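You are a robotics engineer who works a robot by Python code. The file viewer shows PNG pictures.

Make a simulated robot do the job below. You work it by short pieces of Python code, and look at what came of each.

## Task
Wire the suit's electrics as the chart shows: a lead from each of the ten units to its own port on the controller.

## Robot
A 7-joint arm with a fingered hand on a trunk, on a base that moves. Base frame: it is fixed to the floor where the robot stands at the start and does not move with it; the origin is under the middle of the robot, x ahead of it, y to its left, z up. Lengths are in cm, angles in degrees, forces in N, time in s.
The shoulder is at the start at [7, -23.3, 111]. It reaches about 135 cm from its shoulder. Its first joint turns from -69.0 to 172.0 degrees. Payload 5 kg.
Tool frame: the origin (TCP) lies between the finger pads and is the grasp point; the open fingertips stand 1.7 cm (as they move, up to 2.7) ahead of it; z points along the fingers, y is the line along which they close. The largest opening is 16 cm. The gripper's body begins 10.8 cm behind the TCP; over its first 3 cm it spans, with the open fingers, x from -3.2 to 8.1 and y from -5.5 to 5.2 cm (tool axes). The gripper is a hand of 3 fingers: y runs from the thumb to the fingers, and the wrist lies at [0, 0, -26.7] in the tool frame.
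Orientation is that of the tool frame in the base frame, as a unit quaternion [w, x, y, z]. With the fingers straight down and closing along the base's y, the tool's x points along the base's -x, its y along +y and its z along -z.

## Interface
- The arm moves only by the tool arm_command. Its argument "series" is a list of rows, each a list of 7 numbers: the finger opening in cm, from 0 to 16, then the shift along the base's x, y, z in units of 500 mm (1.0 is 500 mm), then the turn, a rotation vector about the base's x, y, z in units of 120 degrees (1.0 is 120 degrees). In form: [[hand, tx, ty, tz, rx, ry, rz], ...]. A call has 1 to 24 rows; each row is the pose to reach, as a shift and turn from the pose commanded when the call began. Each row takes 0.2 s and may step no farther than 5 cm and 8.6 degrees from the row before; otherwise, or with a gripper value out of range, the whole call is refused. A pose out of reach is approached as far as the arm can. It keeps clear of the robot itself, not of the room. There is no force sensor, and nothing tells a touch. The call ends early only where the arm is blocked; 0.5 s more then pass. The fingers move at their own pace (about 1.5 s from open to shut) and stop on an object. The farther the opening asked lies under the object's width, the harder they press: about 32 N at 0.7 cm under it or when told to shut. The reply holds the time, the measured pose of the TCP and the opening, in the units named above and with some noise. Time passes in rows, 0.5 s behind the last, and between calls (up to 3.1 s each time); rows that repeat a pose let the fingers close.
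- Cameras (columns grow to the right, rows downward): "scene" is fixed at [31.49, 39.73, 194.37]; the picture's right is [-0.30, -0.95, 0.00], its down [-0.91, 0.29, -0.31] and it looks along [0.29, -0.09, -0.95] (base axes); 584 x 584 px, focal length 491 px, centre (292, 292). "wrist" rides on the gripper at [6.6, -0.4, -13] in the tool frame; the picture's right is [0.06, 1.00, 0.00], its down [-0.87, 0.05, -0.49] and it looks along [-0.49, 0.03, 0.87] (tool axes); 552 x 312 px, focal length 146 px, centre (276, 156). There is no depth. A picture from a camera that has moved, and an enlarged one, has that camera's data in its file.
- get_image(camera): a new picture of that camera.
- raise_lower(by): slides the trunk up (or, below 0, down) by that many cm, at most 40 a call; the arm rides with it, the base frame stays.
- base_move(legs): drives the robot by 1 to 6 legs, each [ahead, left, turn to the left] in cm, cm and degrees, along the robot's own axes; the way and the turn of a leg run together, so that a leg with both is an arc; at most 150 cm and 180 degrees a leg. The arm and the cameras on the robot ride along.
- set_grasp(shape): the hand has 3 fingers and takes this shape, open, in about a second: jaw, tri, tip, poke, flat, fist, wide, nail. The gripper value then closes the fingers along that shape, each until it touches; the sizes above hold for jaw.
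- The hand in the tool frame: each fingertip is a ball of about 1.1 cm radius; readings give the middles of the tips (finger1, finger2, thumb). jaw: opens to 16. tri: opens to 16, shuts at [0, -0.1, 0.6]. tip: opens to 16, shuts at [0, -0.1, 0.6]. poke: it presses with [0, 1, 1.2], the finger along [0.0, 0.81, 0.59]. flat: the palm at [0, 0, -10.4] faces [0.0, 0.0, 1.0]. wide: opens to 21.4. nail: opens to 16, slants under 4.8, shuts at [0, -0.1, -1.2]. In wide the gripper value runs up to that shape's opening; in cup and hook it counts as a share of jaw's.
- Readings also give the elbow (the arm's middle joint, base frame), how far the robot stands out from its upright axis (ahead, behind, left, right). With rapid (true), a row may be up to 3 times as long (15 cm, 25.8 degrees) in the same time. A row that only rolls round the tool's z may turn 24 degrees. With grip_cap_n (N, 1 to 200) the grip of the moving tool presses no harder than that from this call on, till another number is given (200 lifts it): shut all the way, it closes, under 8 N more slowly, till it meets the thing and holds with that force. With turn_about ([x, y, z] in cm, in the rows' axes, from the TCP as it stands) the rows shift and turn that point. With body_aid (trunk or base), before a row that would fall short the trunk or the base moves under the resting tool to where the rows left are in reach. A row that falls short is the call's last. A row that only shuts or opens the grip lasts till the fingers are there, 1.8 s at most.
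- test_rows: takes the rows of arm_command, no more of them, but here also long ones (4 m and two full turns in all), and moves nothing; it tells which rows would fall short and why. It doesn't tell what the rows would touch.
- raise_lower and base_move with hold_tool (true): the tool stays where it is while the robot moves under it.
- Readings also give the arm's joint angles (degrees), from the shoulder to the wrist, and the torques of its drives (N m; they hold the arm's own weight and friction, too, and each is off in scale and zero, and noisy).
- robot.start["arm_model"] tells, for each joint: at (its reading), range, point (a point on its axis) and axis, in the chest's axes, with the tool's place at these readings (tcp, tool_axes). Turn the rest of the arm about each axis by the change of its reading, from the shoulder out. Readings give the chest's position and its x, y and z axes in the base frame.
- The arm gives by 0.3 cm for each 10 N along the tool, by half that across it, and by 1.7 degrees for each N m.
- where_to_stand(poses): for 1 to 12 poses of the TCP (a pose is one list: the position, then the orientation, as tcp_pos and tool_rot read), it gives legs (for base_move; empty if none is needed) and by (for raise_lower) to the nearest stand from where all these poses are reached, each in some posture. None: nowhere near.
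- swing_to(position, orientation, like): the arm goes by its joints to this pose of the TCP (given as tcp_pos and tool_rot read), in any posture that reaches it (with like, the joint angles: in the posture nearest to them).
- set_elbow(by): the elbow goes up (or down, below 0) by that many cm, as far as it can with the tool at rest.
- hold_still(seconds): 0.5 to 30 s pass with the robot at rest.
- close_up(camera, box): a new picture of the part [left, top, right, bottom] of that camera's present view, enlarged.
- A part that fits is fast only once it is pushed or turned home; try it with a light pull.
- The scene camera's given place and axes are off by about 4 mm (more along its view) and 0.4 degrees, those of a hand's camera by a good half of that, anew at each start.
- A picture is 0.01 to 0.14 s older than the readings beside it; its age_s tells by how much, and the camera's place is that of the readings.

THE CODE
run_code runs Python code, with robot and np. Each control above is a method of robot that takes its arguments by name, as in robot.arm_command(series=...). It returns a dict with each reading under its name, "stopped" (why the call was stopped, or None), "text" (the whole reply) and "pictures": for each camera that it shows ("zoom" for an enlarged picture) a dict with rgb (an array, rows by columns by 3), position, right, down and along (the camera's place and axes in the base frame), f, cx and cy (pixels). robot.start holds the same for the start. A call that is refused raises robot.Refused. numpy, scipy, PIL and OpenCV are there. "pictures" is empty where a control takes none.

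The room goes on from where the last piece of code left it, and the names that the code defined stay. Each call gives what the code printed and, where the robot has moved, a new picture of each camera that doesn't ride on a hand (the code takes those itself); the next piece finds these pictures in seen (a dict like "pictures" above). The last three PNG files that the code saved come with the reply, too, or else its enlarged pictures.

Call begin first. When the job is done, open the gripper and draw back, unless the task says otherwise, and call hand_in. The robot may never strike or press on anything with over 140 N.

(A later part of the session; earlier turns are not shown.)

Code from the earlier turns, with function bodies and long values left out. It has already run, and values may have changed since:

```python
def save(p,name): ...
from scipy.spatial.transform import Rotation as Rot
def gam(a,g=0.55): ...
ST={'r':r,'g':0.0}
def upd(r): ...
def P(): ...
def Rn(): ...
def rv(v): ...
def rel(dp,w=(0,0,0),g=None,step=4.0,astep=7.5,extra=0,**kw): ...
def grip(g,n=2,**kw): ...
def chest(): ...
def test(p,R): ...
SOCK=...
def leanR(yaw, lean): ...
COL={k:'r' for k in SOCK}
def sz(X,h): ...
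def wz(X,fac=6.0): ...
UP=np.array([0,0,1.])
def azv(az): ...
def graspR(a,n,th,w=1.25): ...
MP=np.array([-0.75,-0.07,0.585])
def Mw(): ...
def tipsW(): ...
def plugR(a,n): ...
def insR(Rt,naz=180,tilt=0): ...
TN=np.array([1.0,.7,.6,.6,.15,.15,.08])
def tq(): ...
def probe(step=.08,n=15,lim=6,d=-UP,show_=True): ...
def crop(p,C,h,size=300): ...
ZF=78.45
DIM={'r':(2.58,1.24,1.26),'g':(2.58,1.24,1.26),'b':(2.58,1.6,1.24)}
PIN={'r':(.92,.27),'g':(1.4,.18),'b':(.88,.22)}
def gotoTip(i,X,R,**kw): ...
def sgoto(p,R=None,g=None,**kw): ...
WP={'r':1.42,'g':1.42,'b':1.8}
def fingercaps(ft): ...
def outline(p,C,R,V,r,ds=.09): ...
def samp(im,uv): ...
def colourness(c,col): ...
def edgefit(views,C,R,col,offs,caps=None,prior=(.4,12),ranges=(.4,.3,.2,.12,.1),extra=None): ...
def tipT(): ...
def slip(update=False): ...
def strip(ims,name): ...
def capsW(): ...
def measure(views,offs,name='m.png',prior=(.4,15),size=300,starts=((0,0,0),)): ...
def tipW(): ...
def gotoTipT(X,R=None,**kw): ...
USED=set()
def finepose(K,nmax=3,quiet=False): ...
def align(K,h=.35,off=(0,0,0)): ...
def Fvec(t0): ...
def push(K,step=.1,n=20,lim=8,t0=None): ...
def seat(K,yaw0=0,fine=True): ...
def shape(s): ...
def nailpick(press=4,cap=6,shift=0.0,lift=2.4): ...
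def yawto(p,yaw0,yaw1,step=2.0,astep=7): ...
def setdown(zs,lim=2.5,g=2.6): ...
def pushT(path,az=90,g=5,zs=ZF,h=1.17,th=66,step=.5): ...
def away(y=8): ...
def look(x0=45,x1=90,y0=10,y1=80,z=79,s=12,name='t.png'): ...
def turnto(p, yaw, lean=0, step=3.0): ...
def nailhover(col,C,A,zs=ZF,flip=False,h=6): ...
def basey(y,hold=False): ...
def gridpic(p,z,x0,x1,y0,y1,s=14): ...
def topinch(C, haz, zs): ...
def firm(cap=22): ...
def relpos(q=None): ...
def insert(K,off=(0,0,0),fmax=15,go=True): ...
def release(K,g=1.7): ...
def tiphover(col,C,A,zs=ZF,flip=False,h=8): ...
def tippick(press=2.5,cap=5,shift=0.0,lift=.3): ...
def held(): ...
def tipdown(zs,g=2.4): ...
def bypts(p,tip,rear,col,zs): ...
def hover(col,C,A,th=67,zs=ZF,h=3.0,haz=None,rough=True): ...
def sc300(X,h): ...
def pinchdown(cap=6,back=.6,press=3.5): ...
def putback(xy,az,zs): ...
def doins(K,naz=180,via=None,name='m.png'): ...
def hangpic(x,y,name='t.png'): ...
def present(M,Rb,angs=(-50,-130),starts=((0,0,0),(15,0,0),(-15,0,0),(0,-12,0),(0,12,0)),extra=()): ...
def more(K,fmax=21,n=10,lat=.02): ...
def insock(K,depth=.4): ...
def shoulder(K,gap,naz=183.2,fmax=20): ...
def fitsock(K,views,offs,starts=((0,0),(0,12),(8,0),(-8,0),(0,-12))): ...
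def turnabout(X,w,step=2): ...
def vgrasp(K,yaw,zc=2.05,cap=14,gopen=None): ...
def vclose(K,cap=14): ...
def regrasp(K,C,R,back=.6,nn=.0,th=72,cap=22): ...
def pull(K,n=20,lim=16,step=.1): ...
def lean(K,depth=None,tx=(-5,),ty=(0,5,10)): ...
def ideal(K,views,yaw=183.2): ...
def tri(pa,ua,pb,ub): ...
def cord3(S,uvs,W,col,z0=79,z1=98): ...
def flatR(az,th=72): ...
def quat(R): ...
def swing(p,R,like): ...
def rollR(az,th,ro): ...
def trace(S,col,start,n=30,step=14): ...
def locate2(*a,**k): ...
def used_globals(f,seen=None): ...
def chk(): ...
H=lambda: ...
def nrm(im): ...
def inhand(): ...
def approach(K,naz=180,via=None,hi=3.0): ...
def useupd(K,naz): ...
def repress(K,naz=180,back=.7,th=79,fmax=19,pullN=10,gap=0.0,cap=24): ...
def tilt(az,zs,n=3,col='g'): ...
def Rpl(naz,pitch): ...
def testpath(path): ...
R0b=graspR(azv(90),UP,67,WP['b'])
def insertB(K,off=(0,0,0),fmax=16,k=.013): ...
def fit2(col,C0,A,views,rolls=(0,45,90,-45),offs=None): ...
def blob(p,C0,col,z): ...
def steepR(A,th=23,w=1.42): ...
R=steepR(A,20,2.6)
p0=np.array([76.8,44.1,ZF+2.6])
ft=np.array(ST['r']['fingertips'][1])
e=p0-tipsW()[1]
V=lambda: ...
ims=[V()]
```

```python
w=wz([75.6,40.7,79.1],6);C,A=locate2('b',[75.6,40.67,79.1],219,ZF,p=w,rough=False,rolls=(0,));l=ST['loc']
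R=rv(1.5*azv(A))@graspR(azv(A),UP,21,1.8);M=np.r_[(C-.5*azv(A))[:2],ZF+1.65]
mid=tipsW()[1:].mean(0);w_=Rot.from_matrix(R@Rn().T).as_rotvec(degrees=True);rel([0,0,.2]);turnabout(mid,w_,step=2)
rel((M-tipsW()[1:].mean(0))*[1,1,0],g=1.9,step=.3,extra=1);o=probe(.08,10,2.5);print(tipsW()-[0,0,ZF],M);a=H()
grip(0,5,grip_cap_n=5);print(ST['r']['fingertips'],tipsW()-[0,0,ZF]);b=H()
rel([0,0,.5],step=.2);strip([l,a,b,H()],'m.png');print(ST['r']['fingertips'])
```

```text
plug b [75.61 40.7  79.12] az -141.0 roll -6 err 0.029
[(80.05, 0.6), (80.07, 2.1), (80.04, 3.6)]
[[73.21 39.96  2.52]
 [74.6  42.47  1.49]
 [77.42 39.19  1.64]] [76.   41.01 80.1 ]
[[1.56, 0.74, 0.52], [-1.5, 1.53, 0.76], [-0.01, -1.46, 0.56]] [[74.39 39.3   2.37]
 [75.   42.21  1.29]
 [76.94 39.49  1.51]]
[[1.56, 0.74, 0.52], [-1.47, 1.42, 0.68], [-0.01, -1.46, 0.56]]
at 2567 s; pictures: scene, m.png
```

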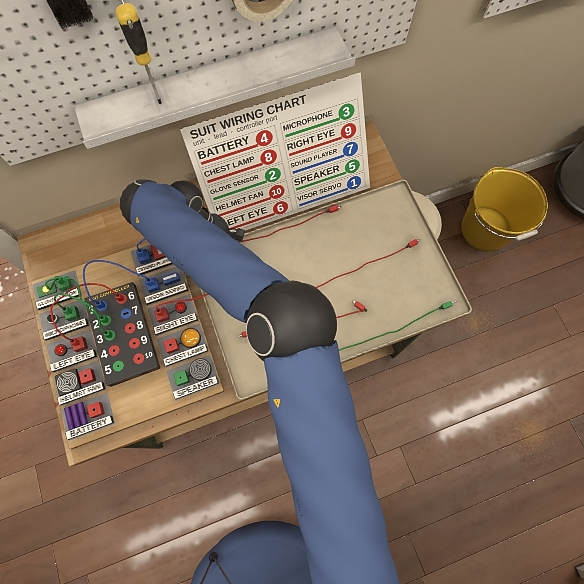

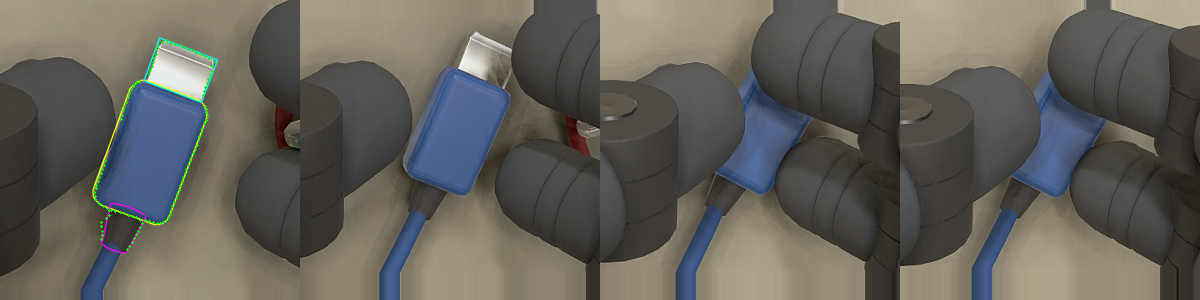

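```python
grip(0,2,grip_cap_n=7);ims=[]
for d_,dA in (([1.2,1.3,0],0),([.6,1.3,0],-25),([.2,1.0,0],-28),([0,.5,0],-28),([0,0,0],-26)):
    rel(d_,step=.5)
    if dA:turnabout(tipsW()[1:].mean(0),[0,0,dA],step=3)
    ims.append(H());print(ST['r']['fingertips'][1:],tipsW()[1:].mean(0))
    if ST['r']['fingertips'][1][1]-ST['r']['fingertips'][2][1]<2.4:break
strip(ims,'m.png');save(robot.get_image(camera='wrist')['pictures']['wrist'],'w.png');print(ST['r']['joint angles'])
```

```text
[[-1.52, 1.45, 0.7], [0.08, -1.33, 0.54]] [77.13 42.24 80.26]
[[-1.52, 1.45, 0.7], [0.08, -1.33, 0.54]] [77.83 43.49 80.37]
[[-1.47, 1.17, 0.62], [-0.05, -1.12, 0.42]] [78.16 44.49 80.46]
[106.7, 9.0, -140.2, 52.6, -75.9, 58.5, 26.8]
at 2576 s; pictures: scene, m.png, w.png
```

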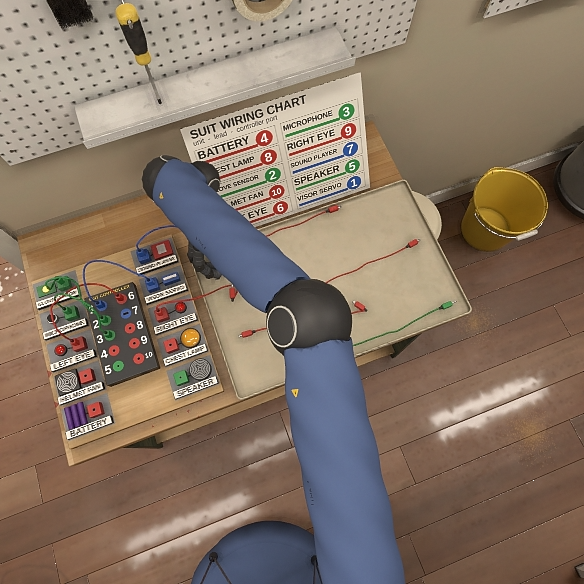

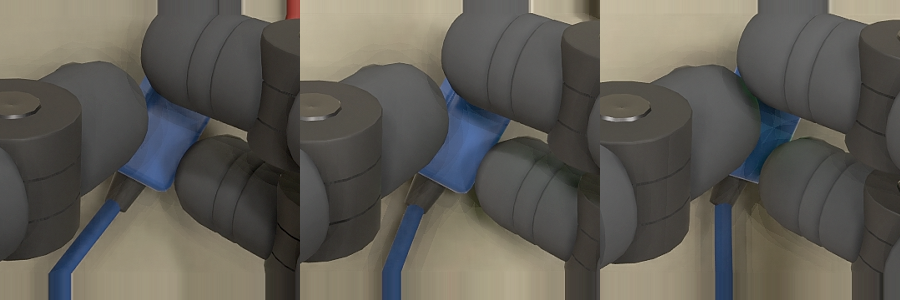

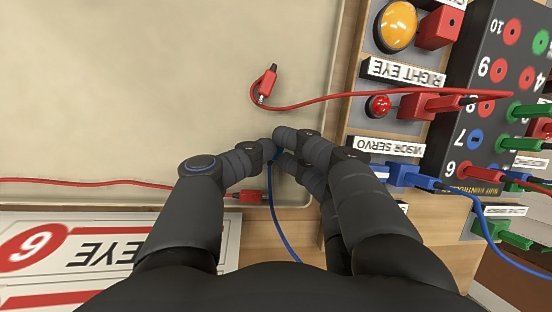

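```python
grip(2.4,4);upd(robot.hold_still(seconds=.8));a=H();w=wz(Mw(),6)
c0=blob(w,Mw()-[0,0,1.2],'b',79.3);print(c0)
C,A=locate2('b',np.r_[c0[:2],79.1],172,ZF,p=w,rough=False);strip([a,ST['loc']],'m.png');print(tipsW()-[0,0,ZF])
```

```text
[77.27 44.23 79.3 ]
plug b [77.31 44.28 79.45] az 162.9 roll 61 err 0.056
[[75.53 46.12  2.78]
 [78.36 46.63  1.76]
 [77.52 41.86  1.65]]
at 2579 s; pictures: scene, m.png
```

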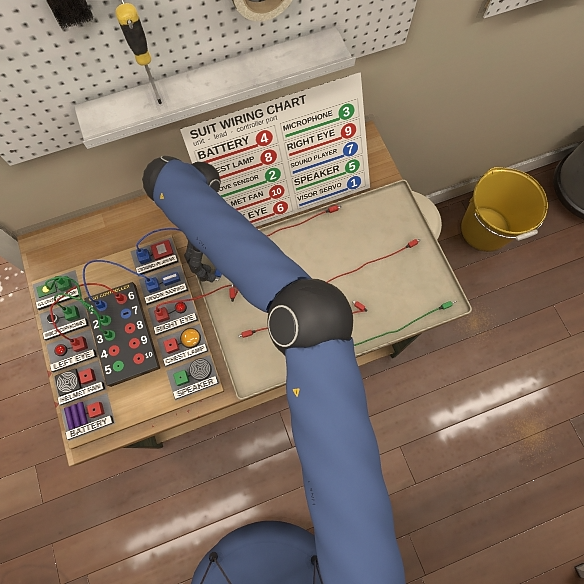

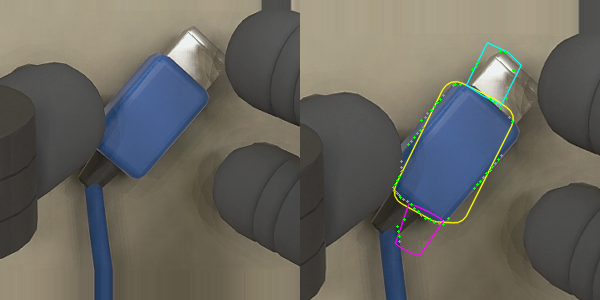

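```python
C,A=locate2('b',[77.2,44.3,79.1],148,ZF,p=w,rough=False,rolls=(0,));l=ST['loc']
def steeppinch(col,C,A,zs,back=.45,th=21,cap=5,roll=0):
    R=rv(roll*azv(A))@graspR(azv(A),UP,th,WP[col]);M=np.r_[(C-back*azv(A))[:2],zs+1.65];g=DIM[col][1]+.3
    mid=tipsW()[1:].mean(0);rel([0,0,max(zs+1.85-mid[2],0)]);w_=Rot.from_matrix(R@Rn().T).as_rotvec(degrees=True)
    if np.linalg.norm(w_)>1:turnabout(tipsW()[1:].mean(0),w_,step=2.5)
    e=M-tipsW()[1:].mean(0);rel(e*[1,1,0],step=.3)
    if e[2]<-.4:rel([0,0,e[2]+.3],step=.5)
    w=wz(M,6);C2,A2=locate2(col,C,A,zs,p=w,rough=False,rolls=(0,));M[:2]=(C2-back*azv(A2))[:2]
    if np.linalg.norm((C2-C)[:2])>.6 or abs(A2-A)>12: raise RuntimeError('moved')
    rel((M-tipsW()[1:].mean(0))*[.9,.9,0],g=g,step=.3,extra=1);o=probe(.08,12,2.5,show_=False);a=H()
    grip(0,5,grip_cap_n=cap);o2=probe(.06,5,1.5,show_=False);print(o[-2:],o2[-1:],ST['r']['fingertips'],tipsW()[1:,2]-zs);return [a,H()]
def lowturn(dA,dp=(0,0),n=2):
    ims=[]
    for i in range(n):
        rel([dp[0]/n,dp[1]/n,.15],step=.4);turnabout(tipsW()[1:].mean(0),[0,0,dA/n],step=3);o=probe(.07,8,1.5,show_=False);ims.append(H());print(o[-1:],ST['r']['fingertips'][1:],tipsW()[1:].mean(0))
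    return ims
ims=steeppinch('b',C,A,ZF,cap=4);strip([l]+ims,'m.png')
```

```text
plug b [77.31 44.22 79.18] az 148.4 roll -8 err 0.026
plug b [77.33 44.25 79.16] az 148.2 roll -7 err 0.017
[(80.06, 1.7), (80.04, 3.5)] [(79.9, 2.2)] [[1.54, 0.82, 0.46], [-1.46, 1.46, 0.64], [-0.01, -1.47, 0.49]] [1.45 1.52]
at 2589 s; pictures: scene, m.png
```

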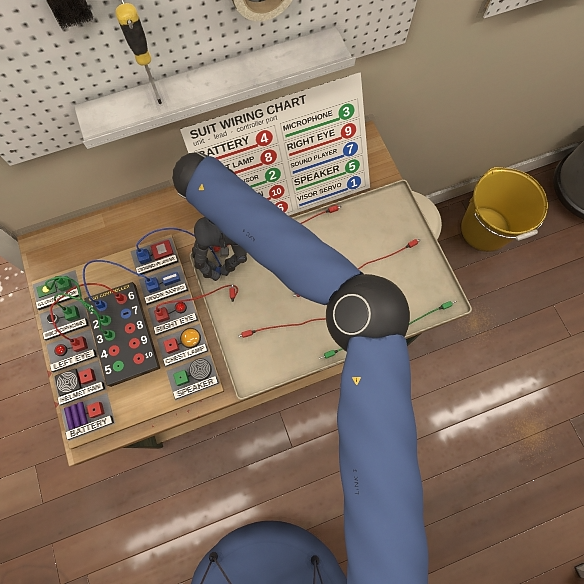

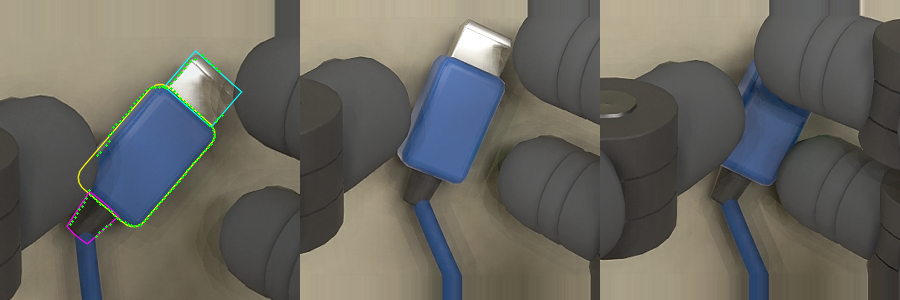

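```python
ims=lowturn(-40,(-.3,0),2)
def tilt2(az,zs,n=5,col='g'):
    Rt_=graspR(azv(az),UP,67,WP[col]);print(test(Mw()-Rt_@MP,Rt_)[:80]);w_=Rot.from_matrix(Rt_@Rn().T).as_rotvec(degrees=True);ims=[]
    for i in range(n):
        mid=tipsW()[1:].mean(0);rel([0,0,.08]);turnabout(mid,w_/n,step=2.5);o=probe(.07,7,2.0,show_=False)
        print(i,o[-2:],tipsW()[1:,2]-zs,ST['r']['fingertips'][1:]);ims.append(H())
        if ST['r'].get('stopped'):break
    return ims
Rt_=graspR(azv(106),UP,67,WP['b']);print(test(Mw()-Rt_@MP,Rt_)[:200],ST['r']['joint angles'])
strip(ims,'m.png')
```

```text
[(79.77, 2.6)] [[-1.46, 1.55, 0.63], [-0.01, -1.47, 0.49]] [77.65 44.17 79.81]
[(79.87, 2.5)] [[-1.56, 1.48, 0.69], [-0.01, -1.46, 0.42]] [77.42 44.23 79.91]
every row is in reach
fingertips at the last pose, as now bent (base frame): [[77.2, 44.9, 81.9], [79.2, 44.5, 79.6], [76.0, 43.6, 79.9]] [99.6, 32.3, -108.0, 73.8, -68.1, 29.2, 95.0]
at 2596 s; pictures: scene, m.png
```

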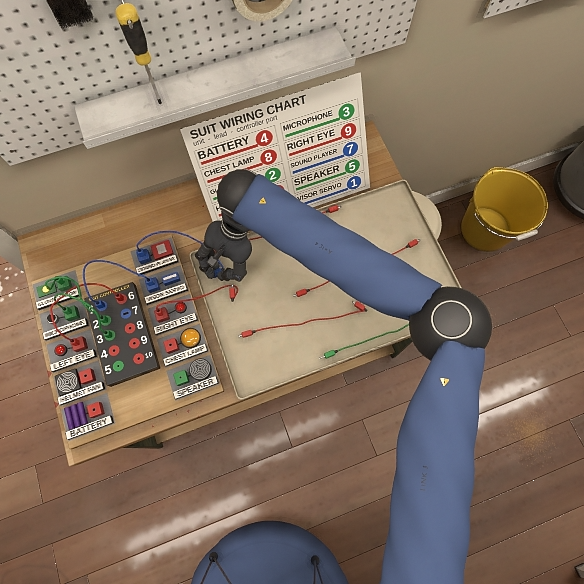

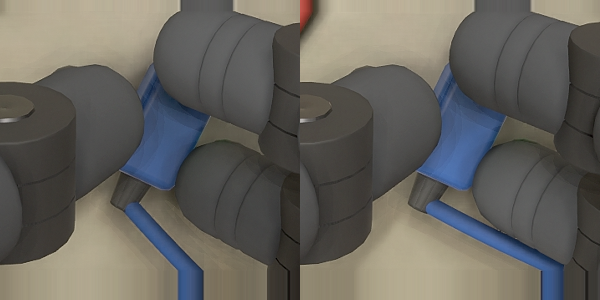

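```python
ims=tilt2(106,ZF,5,'b');strip(ims,'m.png');save(robot.get_image(camera='wrist')['pictures']['wrist'],'w.png');print(ST['r']['joint angles'])
```

```text
every row is in reach
fingertips at the last pose, as now bent (base frame): [[7
0 [(79.82, 1.6), (79.81, 3.8)] [1.26 1.52] [[-1.56, 1.48, 0.69], [-0.01, -1.46, 0.42]]
1 [(79.72, 2.4)] [1.35 1.45] [[-1.47, 1.6, 0.56], [-0.07, -1.37, 0.38]]
2 [(79.61, 2.6)] [1.23 1.34] [[-1.47, 1.6, 0.56], [-0.07, -1.37, 0.38]]
3 [(79.7, 1.5), (79.69, 3.9)] [1.29 1.41] [[-1.47, 1.6, 0.56], [-0.07, -1.37, 0.38]]
4 [(79.55, 2.1)] [1.13 1.27] [[-1.47, 1.6, 0.56], [-0.07, -1.37, 0.38]]
[83.6, 36.0, -96.6, 55.8, -61.3, 67.1, 84.5]
at 2609 s; pictures: scene, m.png, w.png
```

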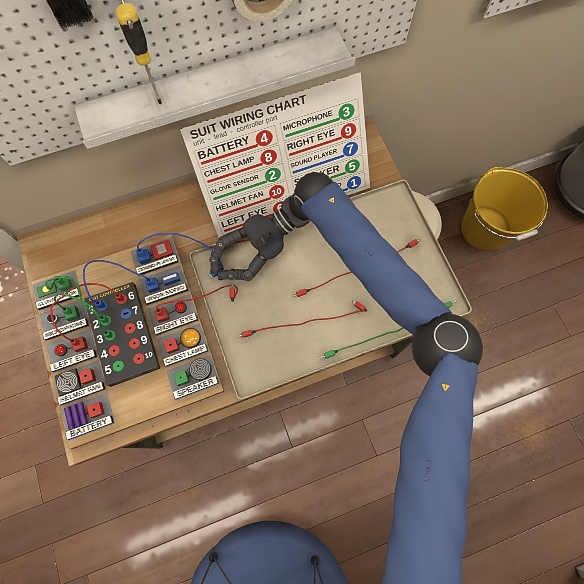

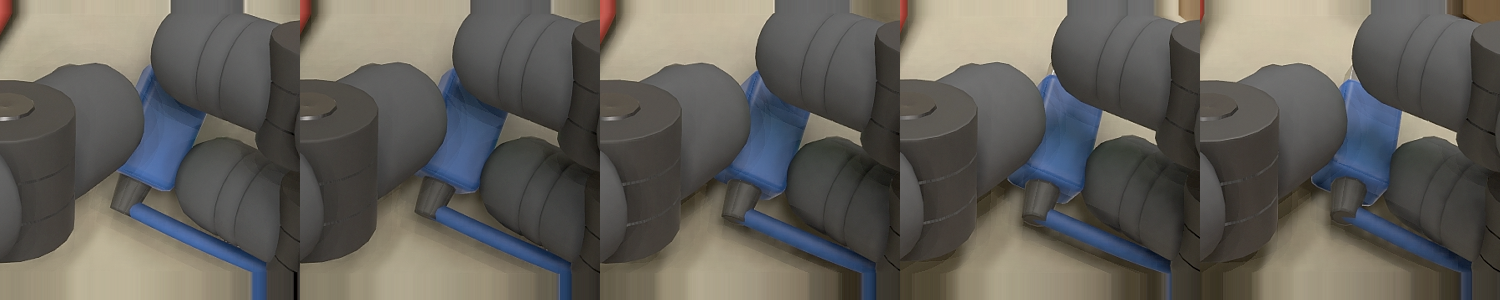

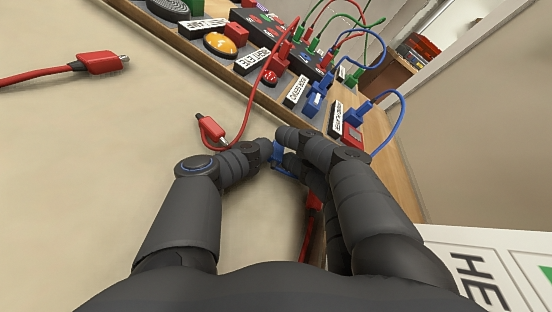

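```python
grip(1.7,3);upd(robot.hold_still(seconds=.8));a=H();w=wz(Mw(),6)
C,A=locate2('b',Mw()+.7*azv(108)-[0,0,.45],110,ZF,p=w,rough=False,rolls=(0,));mid=tipsW()[1:].mean(0);print(mid,'a',(mid-C)@azv(A),'b',(mid-C)@azv(A-90))
strip([a,ST['loc']],'m.png')
```

```text
plug b [77.63 44.69 79.18] az 112.9 roll -9 err 0.054
[77.7  43.96 79.63] a -0.695735594607753 b -0.22062347765920984
at 2611 s; pictures: scene, m.png
```

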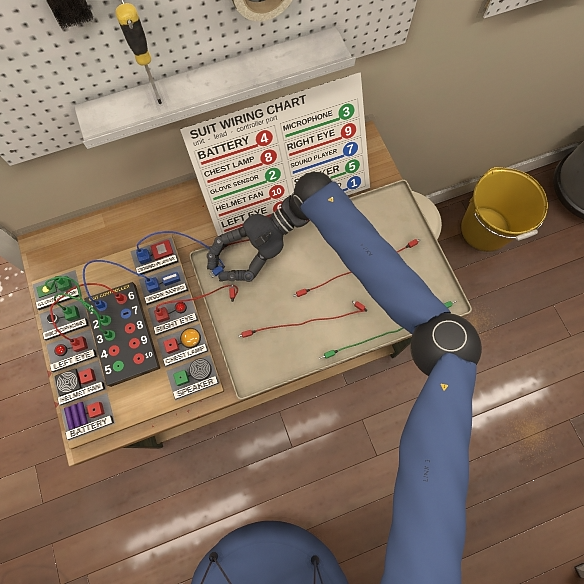

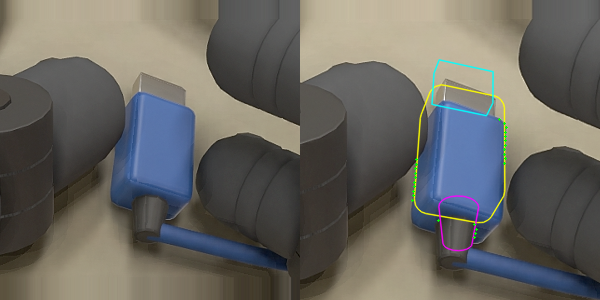

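```python
C,A=locate2('b',C-.42*azv(A),116,ZF,p=w,rough=False,rolls=(0,));l=ST['loc'];mid=tipsW()[1:].mean(0);print('a',(mid-C)@azv(A),'b',(mid-C)@azv(A-90))
rel([0,0,.15]);turnabout(mid,[0,0,min(A,112)-106]);M=np.r_[(C-.55*azv(A))[:2],ZF+1.1];rel((M-tipsW()[1:].mean(0))*[1,1,0],step=.2)
w=wz(Mw(),6);C,A=locate2('b',C,A,ZF,p=w,rough=False,rolls=(0,));mid=tipsW()[1:].mean(0);print('a',(mid-C)@azv(A),'b',(mid-C)@azv(A-90));l2=ST['loc']
o=probe(.08,10,4,show_=False);print(o[-2:]);grip(0,4,grip_cap_n=6);print(ST['r']['fingertips'],tipsW()[1:,2]-ZF);strip([l,l2,H()],'m.png')
```

```text
plug b [77.81 44.37 79.06] az 110.5 roll -0 err 0.041
a -0.3500894025217375 b -0.25076937500664753
plug b [77.89 44.05 79.11] az 109.7 roll -4 err 0.037
a 0.040024845342899365 b -0.12098834882985796
[(79.61, 2.7), (79.67, 4.9)]
[[1.57, 0.32, 0.57], [-1.49, 1.6, 0.67], [0.06, -1.55, 0.44]] [0.96 1.18]
at 2618 s; pictures: scene, m.png
```

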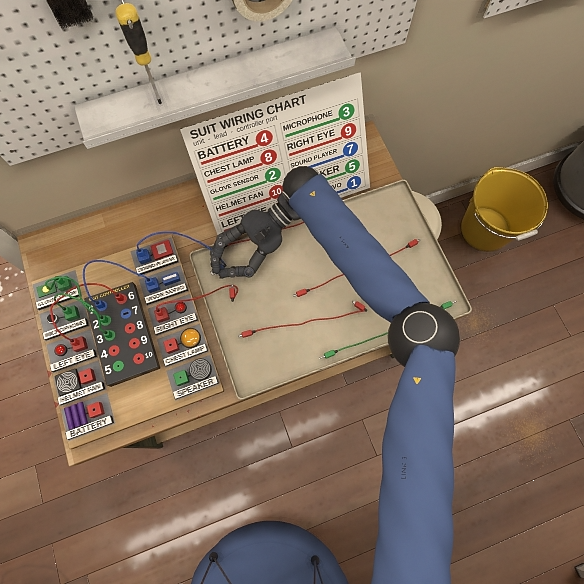

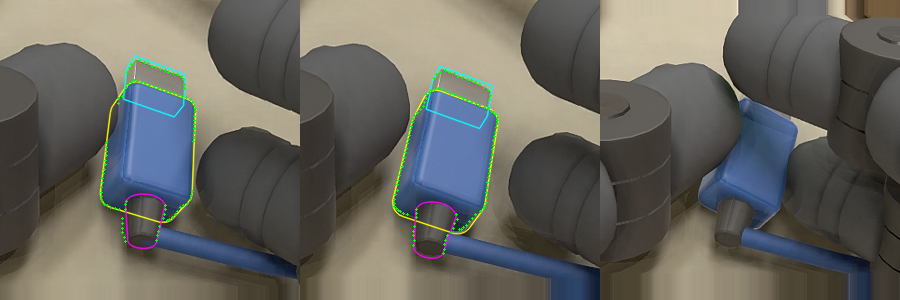

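```python
grip(0,2,grip_cap_n=4);R45=graspR(azv(108),UP,45,WP['b']);rel([0,0,.3]);turnabout(tipsW()[1:].mean(0),Rot.from_matrix(R45@Rn().T).as_rotvec(degrees=True),step=2.5)
o=probe(.08,8,1.5,show_=False);rel([0,0,.2]);grip(1.8,3);upd(robot.hold_still(seconds=.8));w=wz(Mw(),6)
c0=blob(w,Mw()-[0,0,.6],'b',79.3);C,A=locate2('b',np.r_[c0[:2],79.1],110,ZF,p=w,rough=False,rolls=(0,));mid=tipsW()[1:].mean(0);print('a',(mid-C)@azv(A),'b',(mid-C)@azv(A-90),mid)
strip([H(),ST['loc']],'m.png')
```

```text
plug b [79.35 43.47 79.07] az 103.5 roll 0 err 0.078
a 0.5812858348076401 b -0.9145009264164163 [78.33 43.82 79.97]
at 2625 s; pictures: scene, m.png
```

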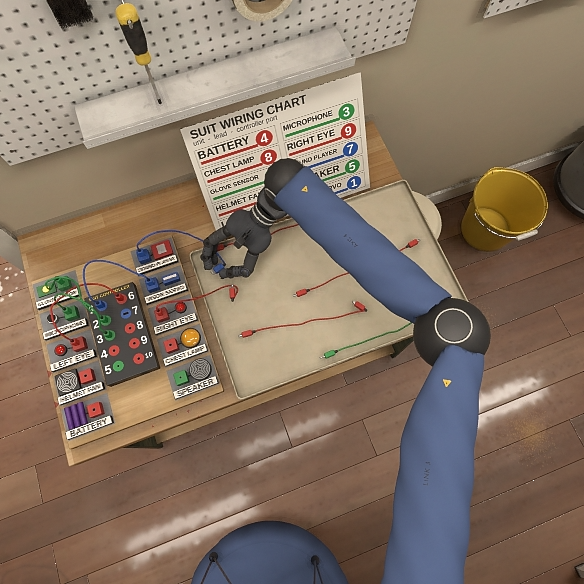

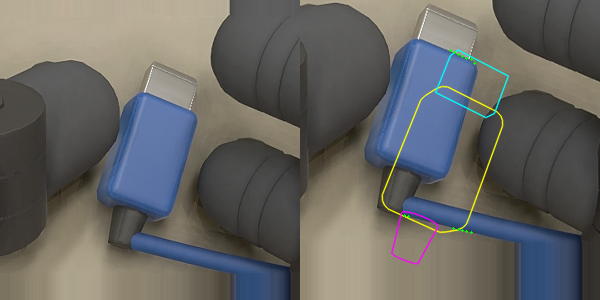

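```python
C,A=locate2('b',np.r_[mid[:2],79.1],106,ZF,p=w,rough=False,rolls=(0,));l=ST['loc'];print('a',(mid-C)@azv(A),'b',(mid-C)@azv(A-90))
ims=steeppinch('b',C,A,ZF,back=.45,th=26,cap=3.5);strip([l,ST['loc']]+ims,'m.png');print(A)
```

```text
plug b [78.41 43.94 79.15] az 108.4 roll -6 err 0.033
a -0.08896325081653345 b -0.11417142235040224
plug b [78.32 43.88 79.19] az 109.6 roll -7 err 0.024
[(79.9, 0.6), (79.89, 3.7)] [(79.64, 2.3)] [[1.49, 0.45, 0.59], [-1.47, 1.68, 0.53], [0.0, -1.51, 0.33]] [1.32 1.41]
108.42915506742065
at 2634 s; pictures: scene, m.png
```

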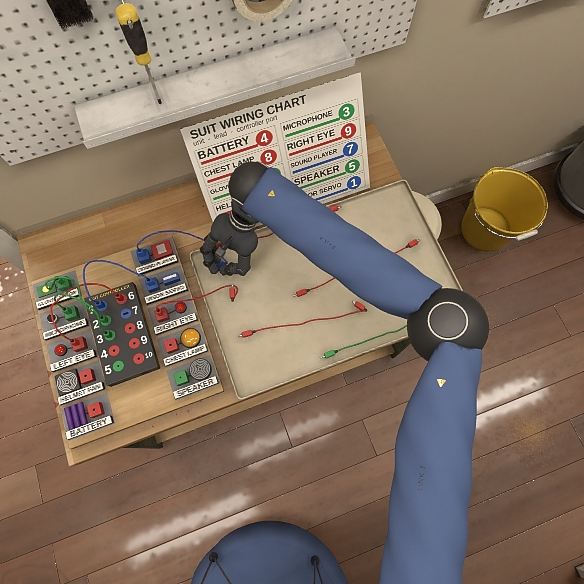

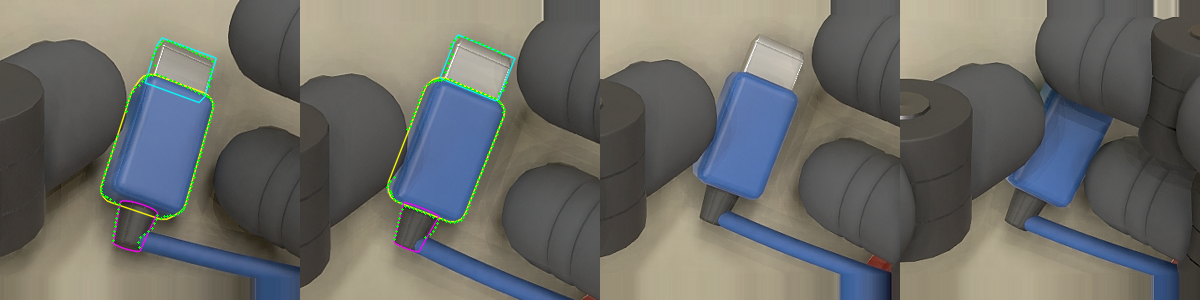

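```python
ims=tilt2(108,ZF,4,'b');o=probe(.07,6,4,show_=False);print(o,tipsW()[1:,2]-ZF,ST['r']['fingertips'])
grip(0,3,grip_cap_n=8);a=H()
aa=azv(109);ST['Ct']=MP+[0,.2,0]+Rn().T@(.6*aa-.45*UP);ST['Rt']=Rn().T@plugR(aa,UP);ST['col']='b'
firm();b=H();strip([ims[1],ims[3],a,b],'m.png')
```

```text
every row is in reach
fingertips at the last pose, as now bent (base frame): [[7
0 [(79.65, 1.6), (79.62, 3.9)] [1.23 1.45] [[-1.48, 1.55, 0.57], [0.02, -1.35, 0.33]]
1 [(79.58, 0.3), (79.58, 2.4)] [1.17 1.43] [[-1.48, 1.55, 0.57], [0.06, -1.45, 0.28]]
2 [(79.55, 2.1)] [1.14 1.4 ] [[-1.62, 1.74, 0.45], [0.03, -1.42, 0.24]]
3 [(79.41, 0.8), (79.4, 3.1)] [0.92 1.22] [[-1.6, 1.74, 0.6], [0.03, -1.42, 0.24]]
[(79.39, 2.6), (79.38, 5.9)] [1.  1.2] [[1.52, 0.38, 0.58], [-1.49, 1.8, 0.66], [0.03, -1.42, 0.24]]
held [[1.47, 0.05, 0.46], [-1.47, 1.59, 0.78], [-0.01, -1.43, 0.34]]
at 2650 s; pictures: scene, m.png
```

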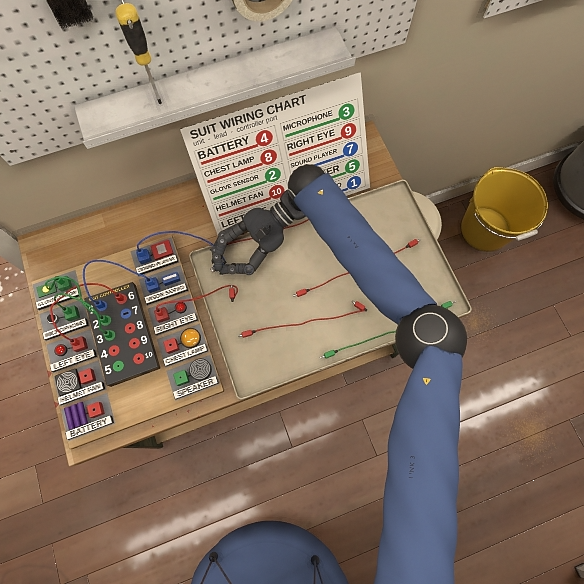

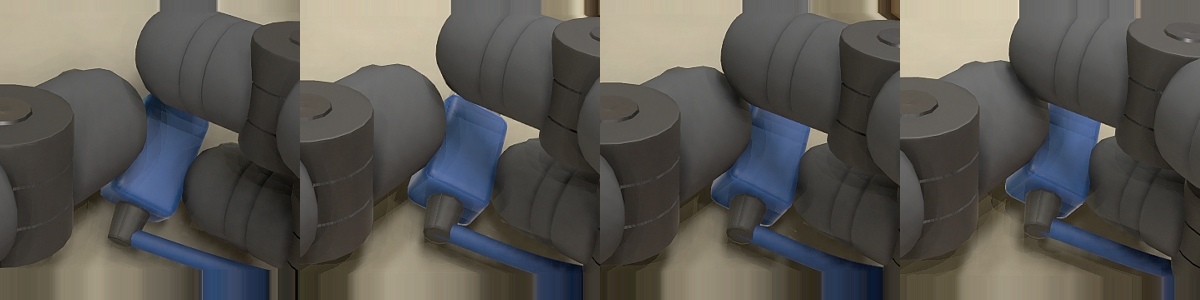

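```python
rel([-1,1,6],step=1.5)
pics=present(np.array([74,45.5,92]),R0b,angs=(-65,-125));strip(pics,'m.png');print(ST['r']['joint angles'])
```

```text
tip [-0.23  0.31  3.08] moved [-0.15  0.1  -0.23] axis [0.4  0.13 0.91] turn [ 6. -3. -1.] offs [-0.05  0.02  0.03 -0.    0.    0.  ] sd [0.03 0.02 0.03 1.06 0.38 0.55] 
 in plug frame (a,b,n): G [0.34 1.58 2.14] F [-0.33 -1.48  0.55] T [-0.41  1.84  0.5 ]
[62.8, 60.2, -70.5, 101.0, -15.2, 24.5, 69.8]
at 2664 s; pictures: scene, m.png
```

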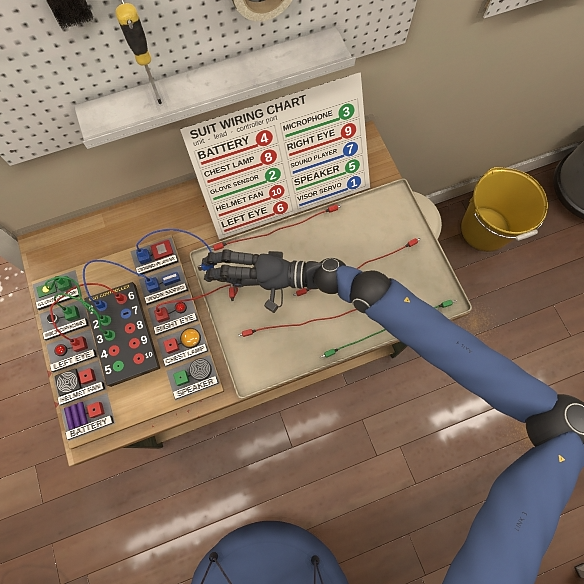

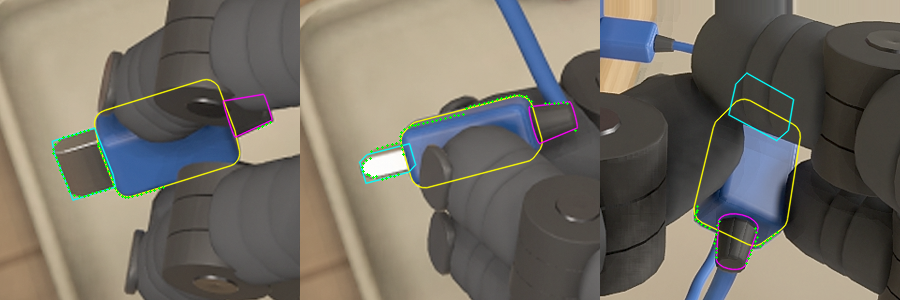

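```python
Ri=insR(ST['Rt'],183.2)
for X_ in ([73,51,91],[73,60,92],[72.5,67.6,88],[72.5,67.6,81.5]):print(test(np.array(X_)-Ri@tipT(),Ri)[:60].replace('\n',' '))
gotoTipT([73.5,51,91],Ri,step=1.5,astep=5);gotoTipT([73.5,60,92],Ri,step=1.2);gotoTipT([72.3,66.5,89],Ri,step=1.0)
d,ims=inhand();strip(ims,'m.png');save(robot.get_image(camera='wrist')['pictures']['wrist'],'w.png');print(ST['r']['joint angles'])
```

```text
every row is in reach fingertips at the last pose, as now be
every row is in reach fingertips at the last pose, as now be
every row is in reach fingertips at the last pose, as now be
every row is in reach fingertips at the last pose, as now be
in-hand change [-1.5  0.8 -1.3] tip [-0.01 -0.08 -0.03]
[108.5, 21.5, -102.5, 100.9, -70.1, -6.8, 45.4]
at 2673 s; pictures: scene, m.png, w.png
```

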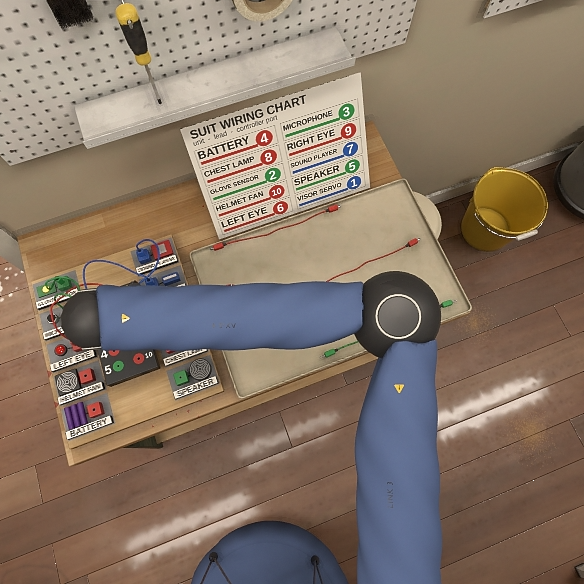

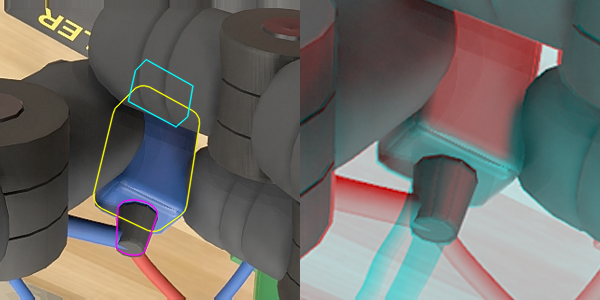

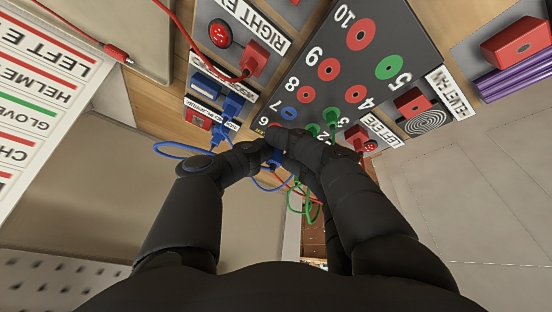

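```python
def clear(K,naz,depth=None):
    Ri=insR(ST['Rt'],naz);depth=PIN[ST['col']][0] if depth is None else depth;p=SOCK[K]-[0,0,depth]-Ri@tipT();out={}
    caps=[(p+Ri@np.array(a),p+Ri@np.array(b),r) for a,b,r in fingercaps(np.array(ST['r']['fingertips']))]
    for k in USED:
        if k==K or np.linalg.norm(SOCK[k]-SOCK[K])>12:continue
        best=9
        for j,(a,b,r) in enumerate(caps):
            X=a+(b-a)*np.linspace(0,1,20)[:,None]-SOCK[k];h=np.array([.62,DIM[COL[k]][1]/2,1.29]);d=np.linalg.norm(np.maximum(np.abs(X-[0,0,1.29])-(h-.25),0),axis=1)-.25
            d2=np.linalg.norm(X-np.clip(X[:,2:],2.5,3.1)*UP,axis=1)-.33;m=min(d.min(),d2.min())-r
            if m<best:best=m;bj=j
        out[k]=(round(best,2),bj)
    return out
print(clear('7',183.2))
gotoTipT(SOCK['7']+[0,-.3,2.5],Ri,step=.8);gotoTipT(SOCK['7']+[0,0,1.1],Ri,step=.6)
d,ims=inhand();strip(ims,'m.png');save(robot.get_image(camera='wrist')['pictures']['wrist'],'w.png')
```

```text
{'reye': (np.float64(2.62), 9), '3': (np.float64(0.35), 6), '2': (np.float64(0.28), 5), '1': (np.float64(3.42), 7), '6': (np.float64(2.73), 11), 'visor': (np.float64(5.11), 9)}
in-hand change [-1.9  0.3 -1.7] tip [-0.01 -0.1  -0.  ]
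at 2676 s; pictures: scene, m.png, w.png
```

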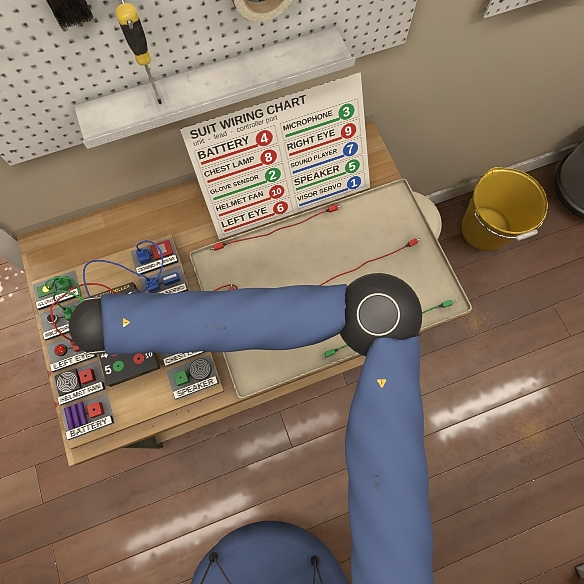

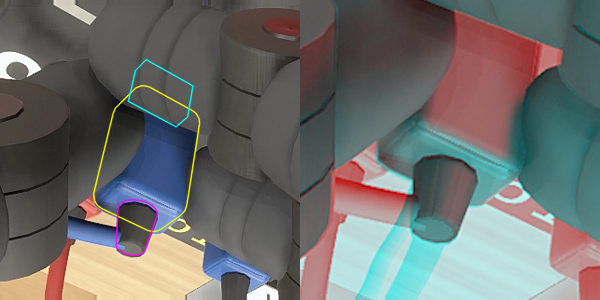

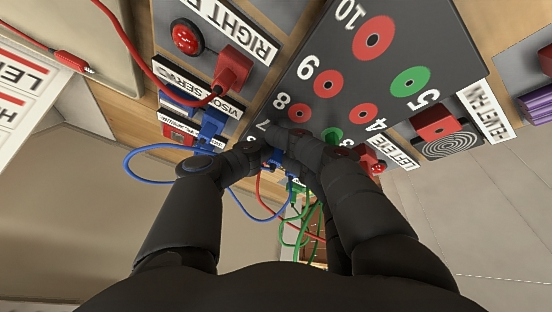

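```python
import inspect
print(chk())
print(P(), Rn())
```

```text
None
[71.32 66.93 86.34] [[-0.74 -0.52  0.41]
 [-0.53  0.84  0.11]
 [-0.41 -0.13 -0.9 ]]
at 2676 s; pictures: none, as the robot has not moved
```

```python
s=insertB('7')
print(s)
from PIL import Image
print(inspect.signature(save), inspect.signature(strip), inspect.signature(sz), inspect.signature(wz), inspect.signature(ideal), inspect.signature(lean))
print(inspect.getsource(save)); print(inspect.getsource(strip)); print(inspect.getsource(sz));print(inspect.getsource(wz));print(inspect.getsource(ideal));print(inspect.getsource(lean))
Image.fromarray(ST['ins']).save('a.png')
```

```text
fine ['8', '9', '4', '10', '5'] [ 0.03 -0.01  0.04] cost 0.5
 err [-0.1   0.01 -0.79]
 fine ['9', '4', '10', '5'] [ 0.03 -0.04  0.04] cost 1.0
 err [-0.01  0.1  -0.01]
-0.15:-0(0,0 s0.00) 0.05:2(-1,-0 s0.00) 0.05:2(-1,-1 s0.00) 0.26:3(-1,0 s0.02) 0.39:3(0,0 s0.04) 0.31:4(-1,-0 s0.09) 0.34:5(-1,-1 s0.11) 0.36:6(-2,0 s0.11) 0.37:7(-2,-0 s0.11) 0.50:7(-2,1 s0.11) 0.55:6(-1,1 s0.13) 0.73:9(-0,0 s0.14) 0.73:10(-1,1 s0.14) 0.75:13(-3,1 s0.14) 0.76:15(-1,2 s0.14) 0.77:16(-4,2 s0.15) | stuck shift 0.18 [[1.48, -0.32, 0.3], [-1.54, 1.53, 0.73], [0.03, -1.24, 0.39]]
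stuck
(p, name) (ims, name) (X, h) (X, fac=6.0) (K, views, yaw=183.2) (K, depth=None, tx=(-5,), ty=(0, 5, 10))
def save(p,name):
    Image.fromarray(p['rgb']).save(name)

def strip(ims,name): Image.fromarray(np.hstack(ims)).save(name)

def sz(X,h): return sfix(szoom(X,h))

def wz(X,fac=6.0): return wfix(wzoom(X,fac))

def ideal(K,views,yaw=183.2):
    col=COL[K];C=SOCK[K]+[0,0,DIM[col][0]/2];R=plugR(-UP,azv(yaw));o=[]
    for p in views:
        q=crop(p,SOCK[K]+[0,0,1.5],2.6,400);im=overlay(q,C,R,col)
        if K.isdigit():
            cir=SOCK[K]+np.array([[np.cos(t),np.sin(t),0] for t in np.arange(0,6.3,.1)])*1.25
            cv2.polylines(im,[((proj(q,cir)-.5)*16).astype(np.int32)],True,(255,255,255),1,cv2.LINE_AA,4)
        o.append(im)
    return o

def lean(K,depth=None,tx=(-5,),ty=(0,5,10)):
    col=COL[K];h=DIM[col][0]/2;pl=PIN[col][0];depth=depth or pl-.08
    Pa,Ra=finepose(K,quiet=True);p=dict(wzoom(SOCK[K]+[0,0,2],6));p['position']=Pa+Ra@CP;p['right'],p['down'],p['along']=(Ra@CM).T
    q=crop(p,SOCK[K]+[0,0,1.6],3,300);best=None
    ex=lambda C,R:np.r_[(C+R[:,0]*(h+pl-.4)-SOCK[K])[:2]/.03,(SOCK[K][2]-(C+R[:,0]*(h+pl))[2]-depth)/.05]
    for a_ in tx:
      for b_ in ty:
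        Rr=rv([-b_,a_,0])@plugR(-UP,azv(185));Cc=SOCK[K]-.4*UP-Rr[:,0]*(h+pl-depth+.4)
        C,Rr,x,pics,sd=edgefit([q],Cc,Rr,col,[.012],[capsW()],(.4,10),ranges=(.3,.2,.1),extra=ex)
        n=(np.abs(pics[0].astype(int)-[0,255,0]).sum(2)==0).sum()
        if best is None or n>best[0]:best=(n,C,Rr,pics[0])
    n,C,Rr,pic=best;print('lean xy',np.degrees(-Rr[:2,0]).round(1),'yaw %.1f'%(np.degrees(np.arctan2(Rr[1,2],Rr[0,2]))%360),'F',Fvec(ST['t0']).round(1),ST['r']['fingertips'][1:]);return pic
at 2685 s; pictures: scene, a.png
```

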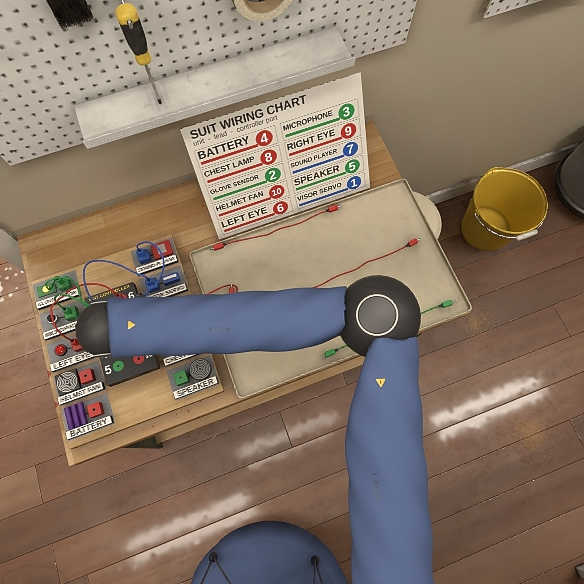

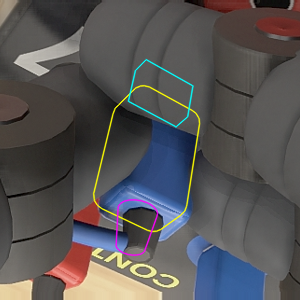

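```python
print((tipsW()-SOCK['7']).round(2), Mw()-SOCK['7'])
rel([0,0,.35]);print(Fvec(ST['t0']).round(1))
grip(2.0,3)
print((tipsW()-SOCK['7']).round(2), Mw()-SOCK['7'], ST['r']['fingertips'])
pic=seat('7',yaw0=3.2)
print(DIM,PIN,WP)
strip([pic],'a.png')
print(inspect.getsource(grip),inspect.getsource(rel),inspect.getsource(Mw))
```

```text
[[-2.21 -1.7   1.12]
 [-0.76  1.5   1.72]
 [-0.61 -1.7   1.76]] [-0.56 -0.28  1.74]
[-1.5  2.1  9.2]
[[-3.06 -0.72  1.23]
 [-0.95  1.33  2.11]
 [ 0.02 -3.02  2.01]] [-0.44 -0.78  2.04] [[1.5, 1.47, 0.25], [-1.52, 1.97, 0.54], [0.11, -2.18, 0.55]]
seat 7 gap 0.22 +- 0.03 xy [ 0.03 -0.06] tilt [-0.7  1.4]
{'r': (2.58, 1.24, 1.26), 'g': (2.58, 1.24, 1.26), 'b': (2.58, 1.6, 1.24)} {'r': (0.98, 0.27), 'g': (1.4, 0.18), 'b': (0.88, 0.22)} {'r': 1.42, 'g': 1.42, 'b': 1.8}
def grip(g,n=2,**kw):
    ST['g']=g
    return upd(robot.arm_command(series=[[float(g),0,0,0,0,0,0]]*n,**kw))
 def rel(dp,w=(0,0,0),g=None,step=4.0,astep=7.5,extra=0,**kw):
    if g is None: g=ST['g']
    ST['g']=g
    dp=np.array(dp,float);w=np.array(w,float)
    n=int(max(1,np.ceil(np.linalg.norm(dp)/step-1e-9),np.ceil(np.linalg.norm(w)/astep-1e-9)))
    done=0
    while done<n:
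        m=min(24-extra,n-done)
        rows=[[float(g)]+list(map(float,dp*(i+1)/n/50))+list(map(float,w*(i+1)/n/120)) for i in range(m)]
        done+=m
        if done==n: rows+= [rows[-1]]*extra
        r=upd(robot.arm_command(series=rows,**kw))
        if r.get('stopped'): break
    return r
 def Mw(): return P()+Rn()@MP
at 2687 s; pictures: scene, a.png
```

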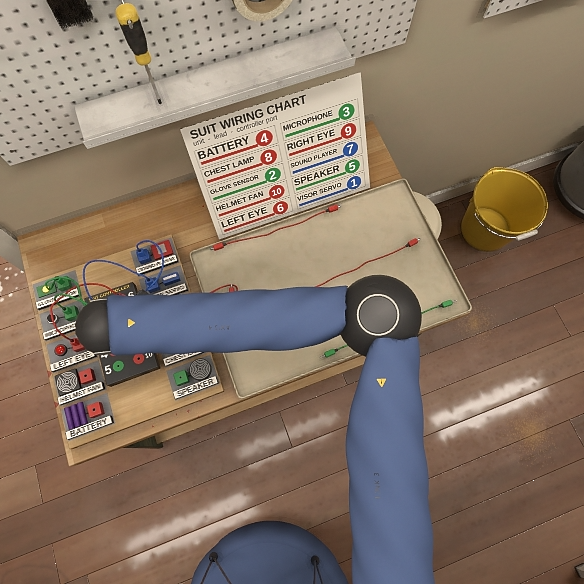

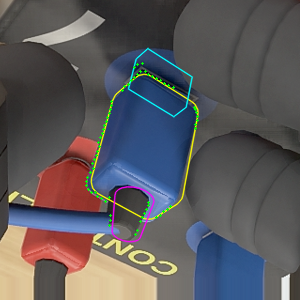

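```python
def truetips(K):
    Pa,Ra=finepose(K,quiet=True);ft=np.array(ST['r']['fingertips']);return Pa+ft@Ra.T-SOCK[K]
print(truetips('7').round(2));print((tipsW()-SOCK['7']).round(2))
rel([0,0,.25]);tt=truetips('7');print(tt.round(2),tt[1:].mean(0))
print(Fvec(ST['t0']).round(1))
strip([H(),gam(crop(wz(SOCK['7']+[0,1,2],3),SOCK['7']+[0,1,2],6,300)['rgb'],.7)],'a.png')
```

```text
[[-3.08 -0.67  1.23]
 [-0.97  1.39  2.11]
 [ 0.   -2.96  2.01]]
[[-3.06 -0.72  1.23]
 [-0.95  1.33  2.11]
 [ 0.02 -3.02  2.01]]
[[-3.04 -0.73  1.22]
 [-1.02  1.32  2.19]
 [ 0.01 -3.11  2.23]] [-0.51 -0.89  2.21]
[ -1.8 -11.6  16.4]
at 2688 s; pictures: scene, a.png
```

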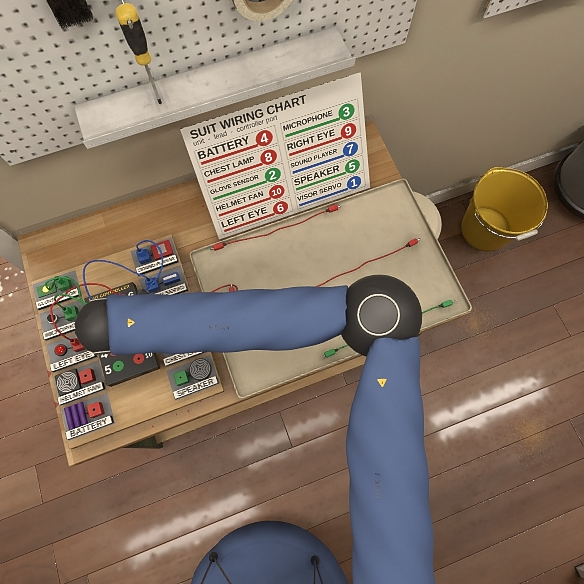

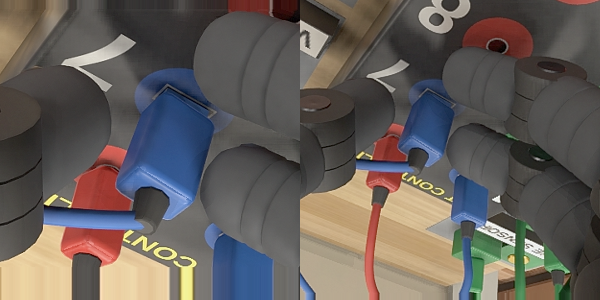

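```python
for i in range(3):
    rel([0,0,.15]);print((tipsW()-SOCK['7']).round(2).tolist(),ST['r']['fingertips'],Fvec(ST['t0']).round(1))
    if ST['r']['fingertips'][0][1]>1.95:break
tt=truetips('7');print(tt.round(2),tt[1:].mean(0))
strip([H(),seat('7',yaw0=3.2)],'a.png')
```

```text
[[-3.4, 0.28, 1.26], [-1.08, 1.6, 2.58], [-0.04, -2.91, 2.68]] [[1.49, 2.45, 0.82], [-1.47, 2.16, 0.71], [0.11, -2.18, 0.55]] [-1.5 -7.5 21.4]
[[-3.33  0.32  1.2 ]
 [-1.01  1.64  2.53]
 [ 0.03 -2.86  2.62]] [-0.49 -0.61  2.57]
seat 7 gap 0.35 +- 0.03 xy [ 0.02 -0.04] tilt [-0.2  0.5]
at 2688 s; pictures: scene, a.png
```

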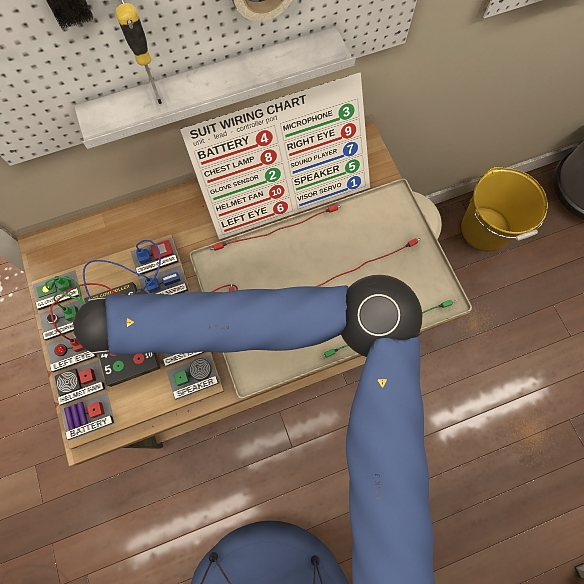

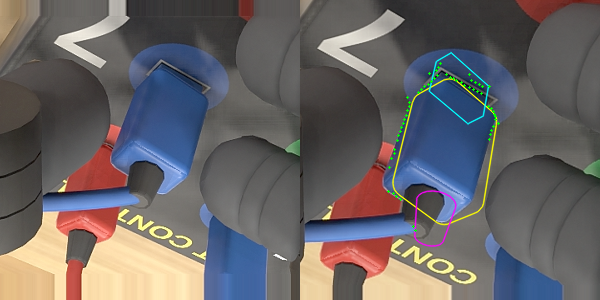

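```python
upd(robot.hold_still(seconds=.5));print(Fvec(ST['t0']).round(1),ST['r']['fingertips'],(tipsW()-SOCK['7']).round(2).tolist())
print(tq()-ST['t0'],TN)
X=SOCK['7']+[-2,3,2]
strip([gam(crop(wz(X,2.5),X,6,600)['rgb'],.6),gam(crop(sz(X,10),X,8,600)['rgb'],.6)],'a.png')
```

```text
[-0.8 -6.3 17.6] [[1.49, 2.45, 0.82], [-1.52, 2.1, 0.51], [0.11, -2.18, 0.55]] [[-3.37, 0.27, 1.25], [-1.07, 1.53, 2.79], [-0.01, -2.92, 2.64]]
[-18.67  -4.65  -4.49   4.48   0.96   1.94   0.09] [1.   0.7  0.6  0.6  0.15 0.15 0.08]
at 2689 s; pictures: scene, a.png
```

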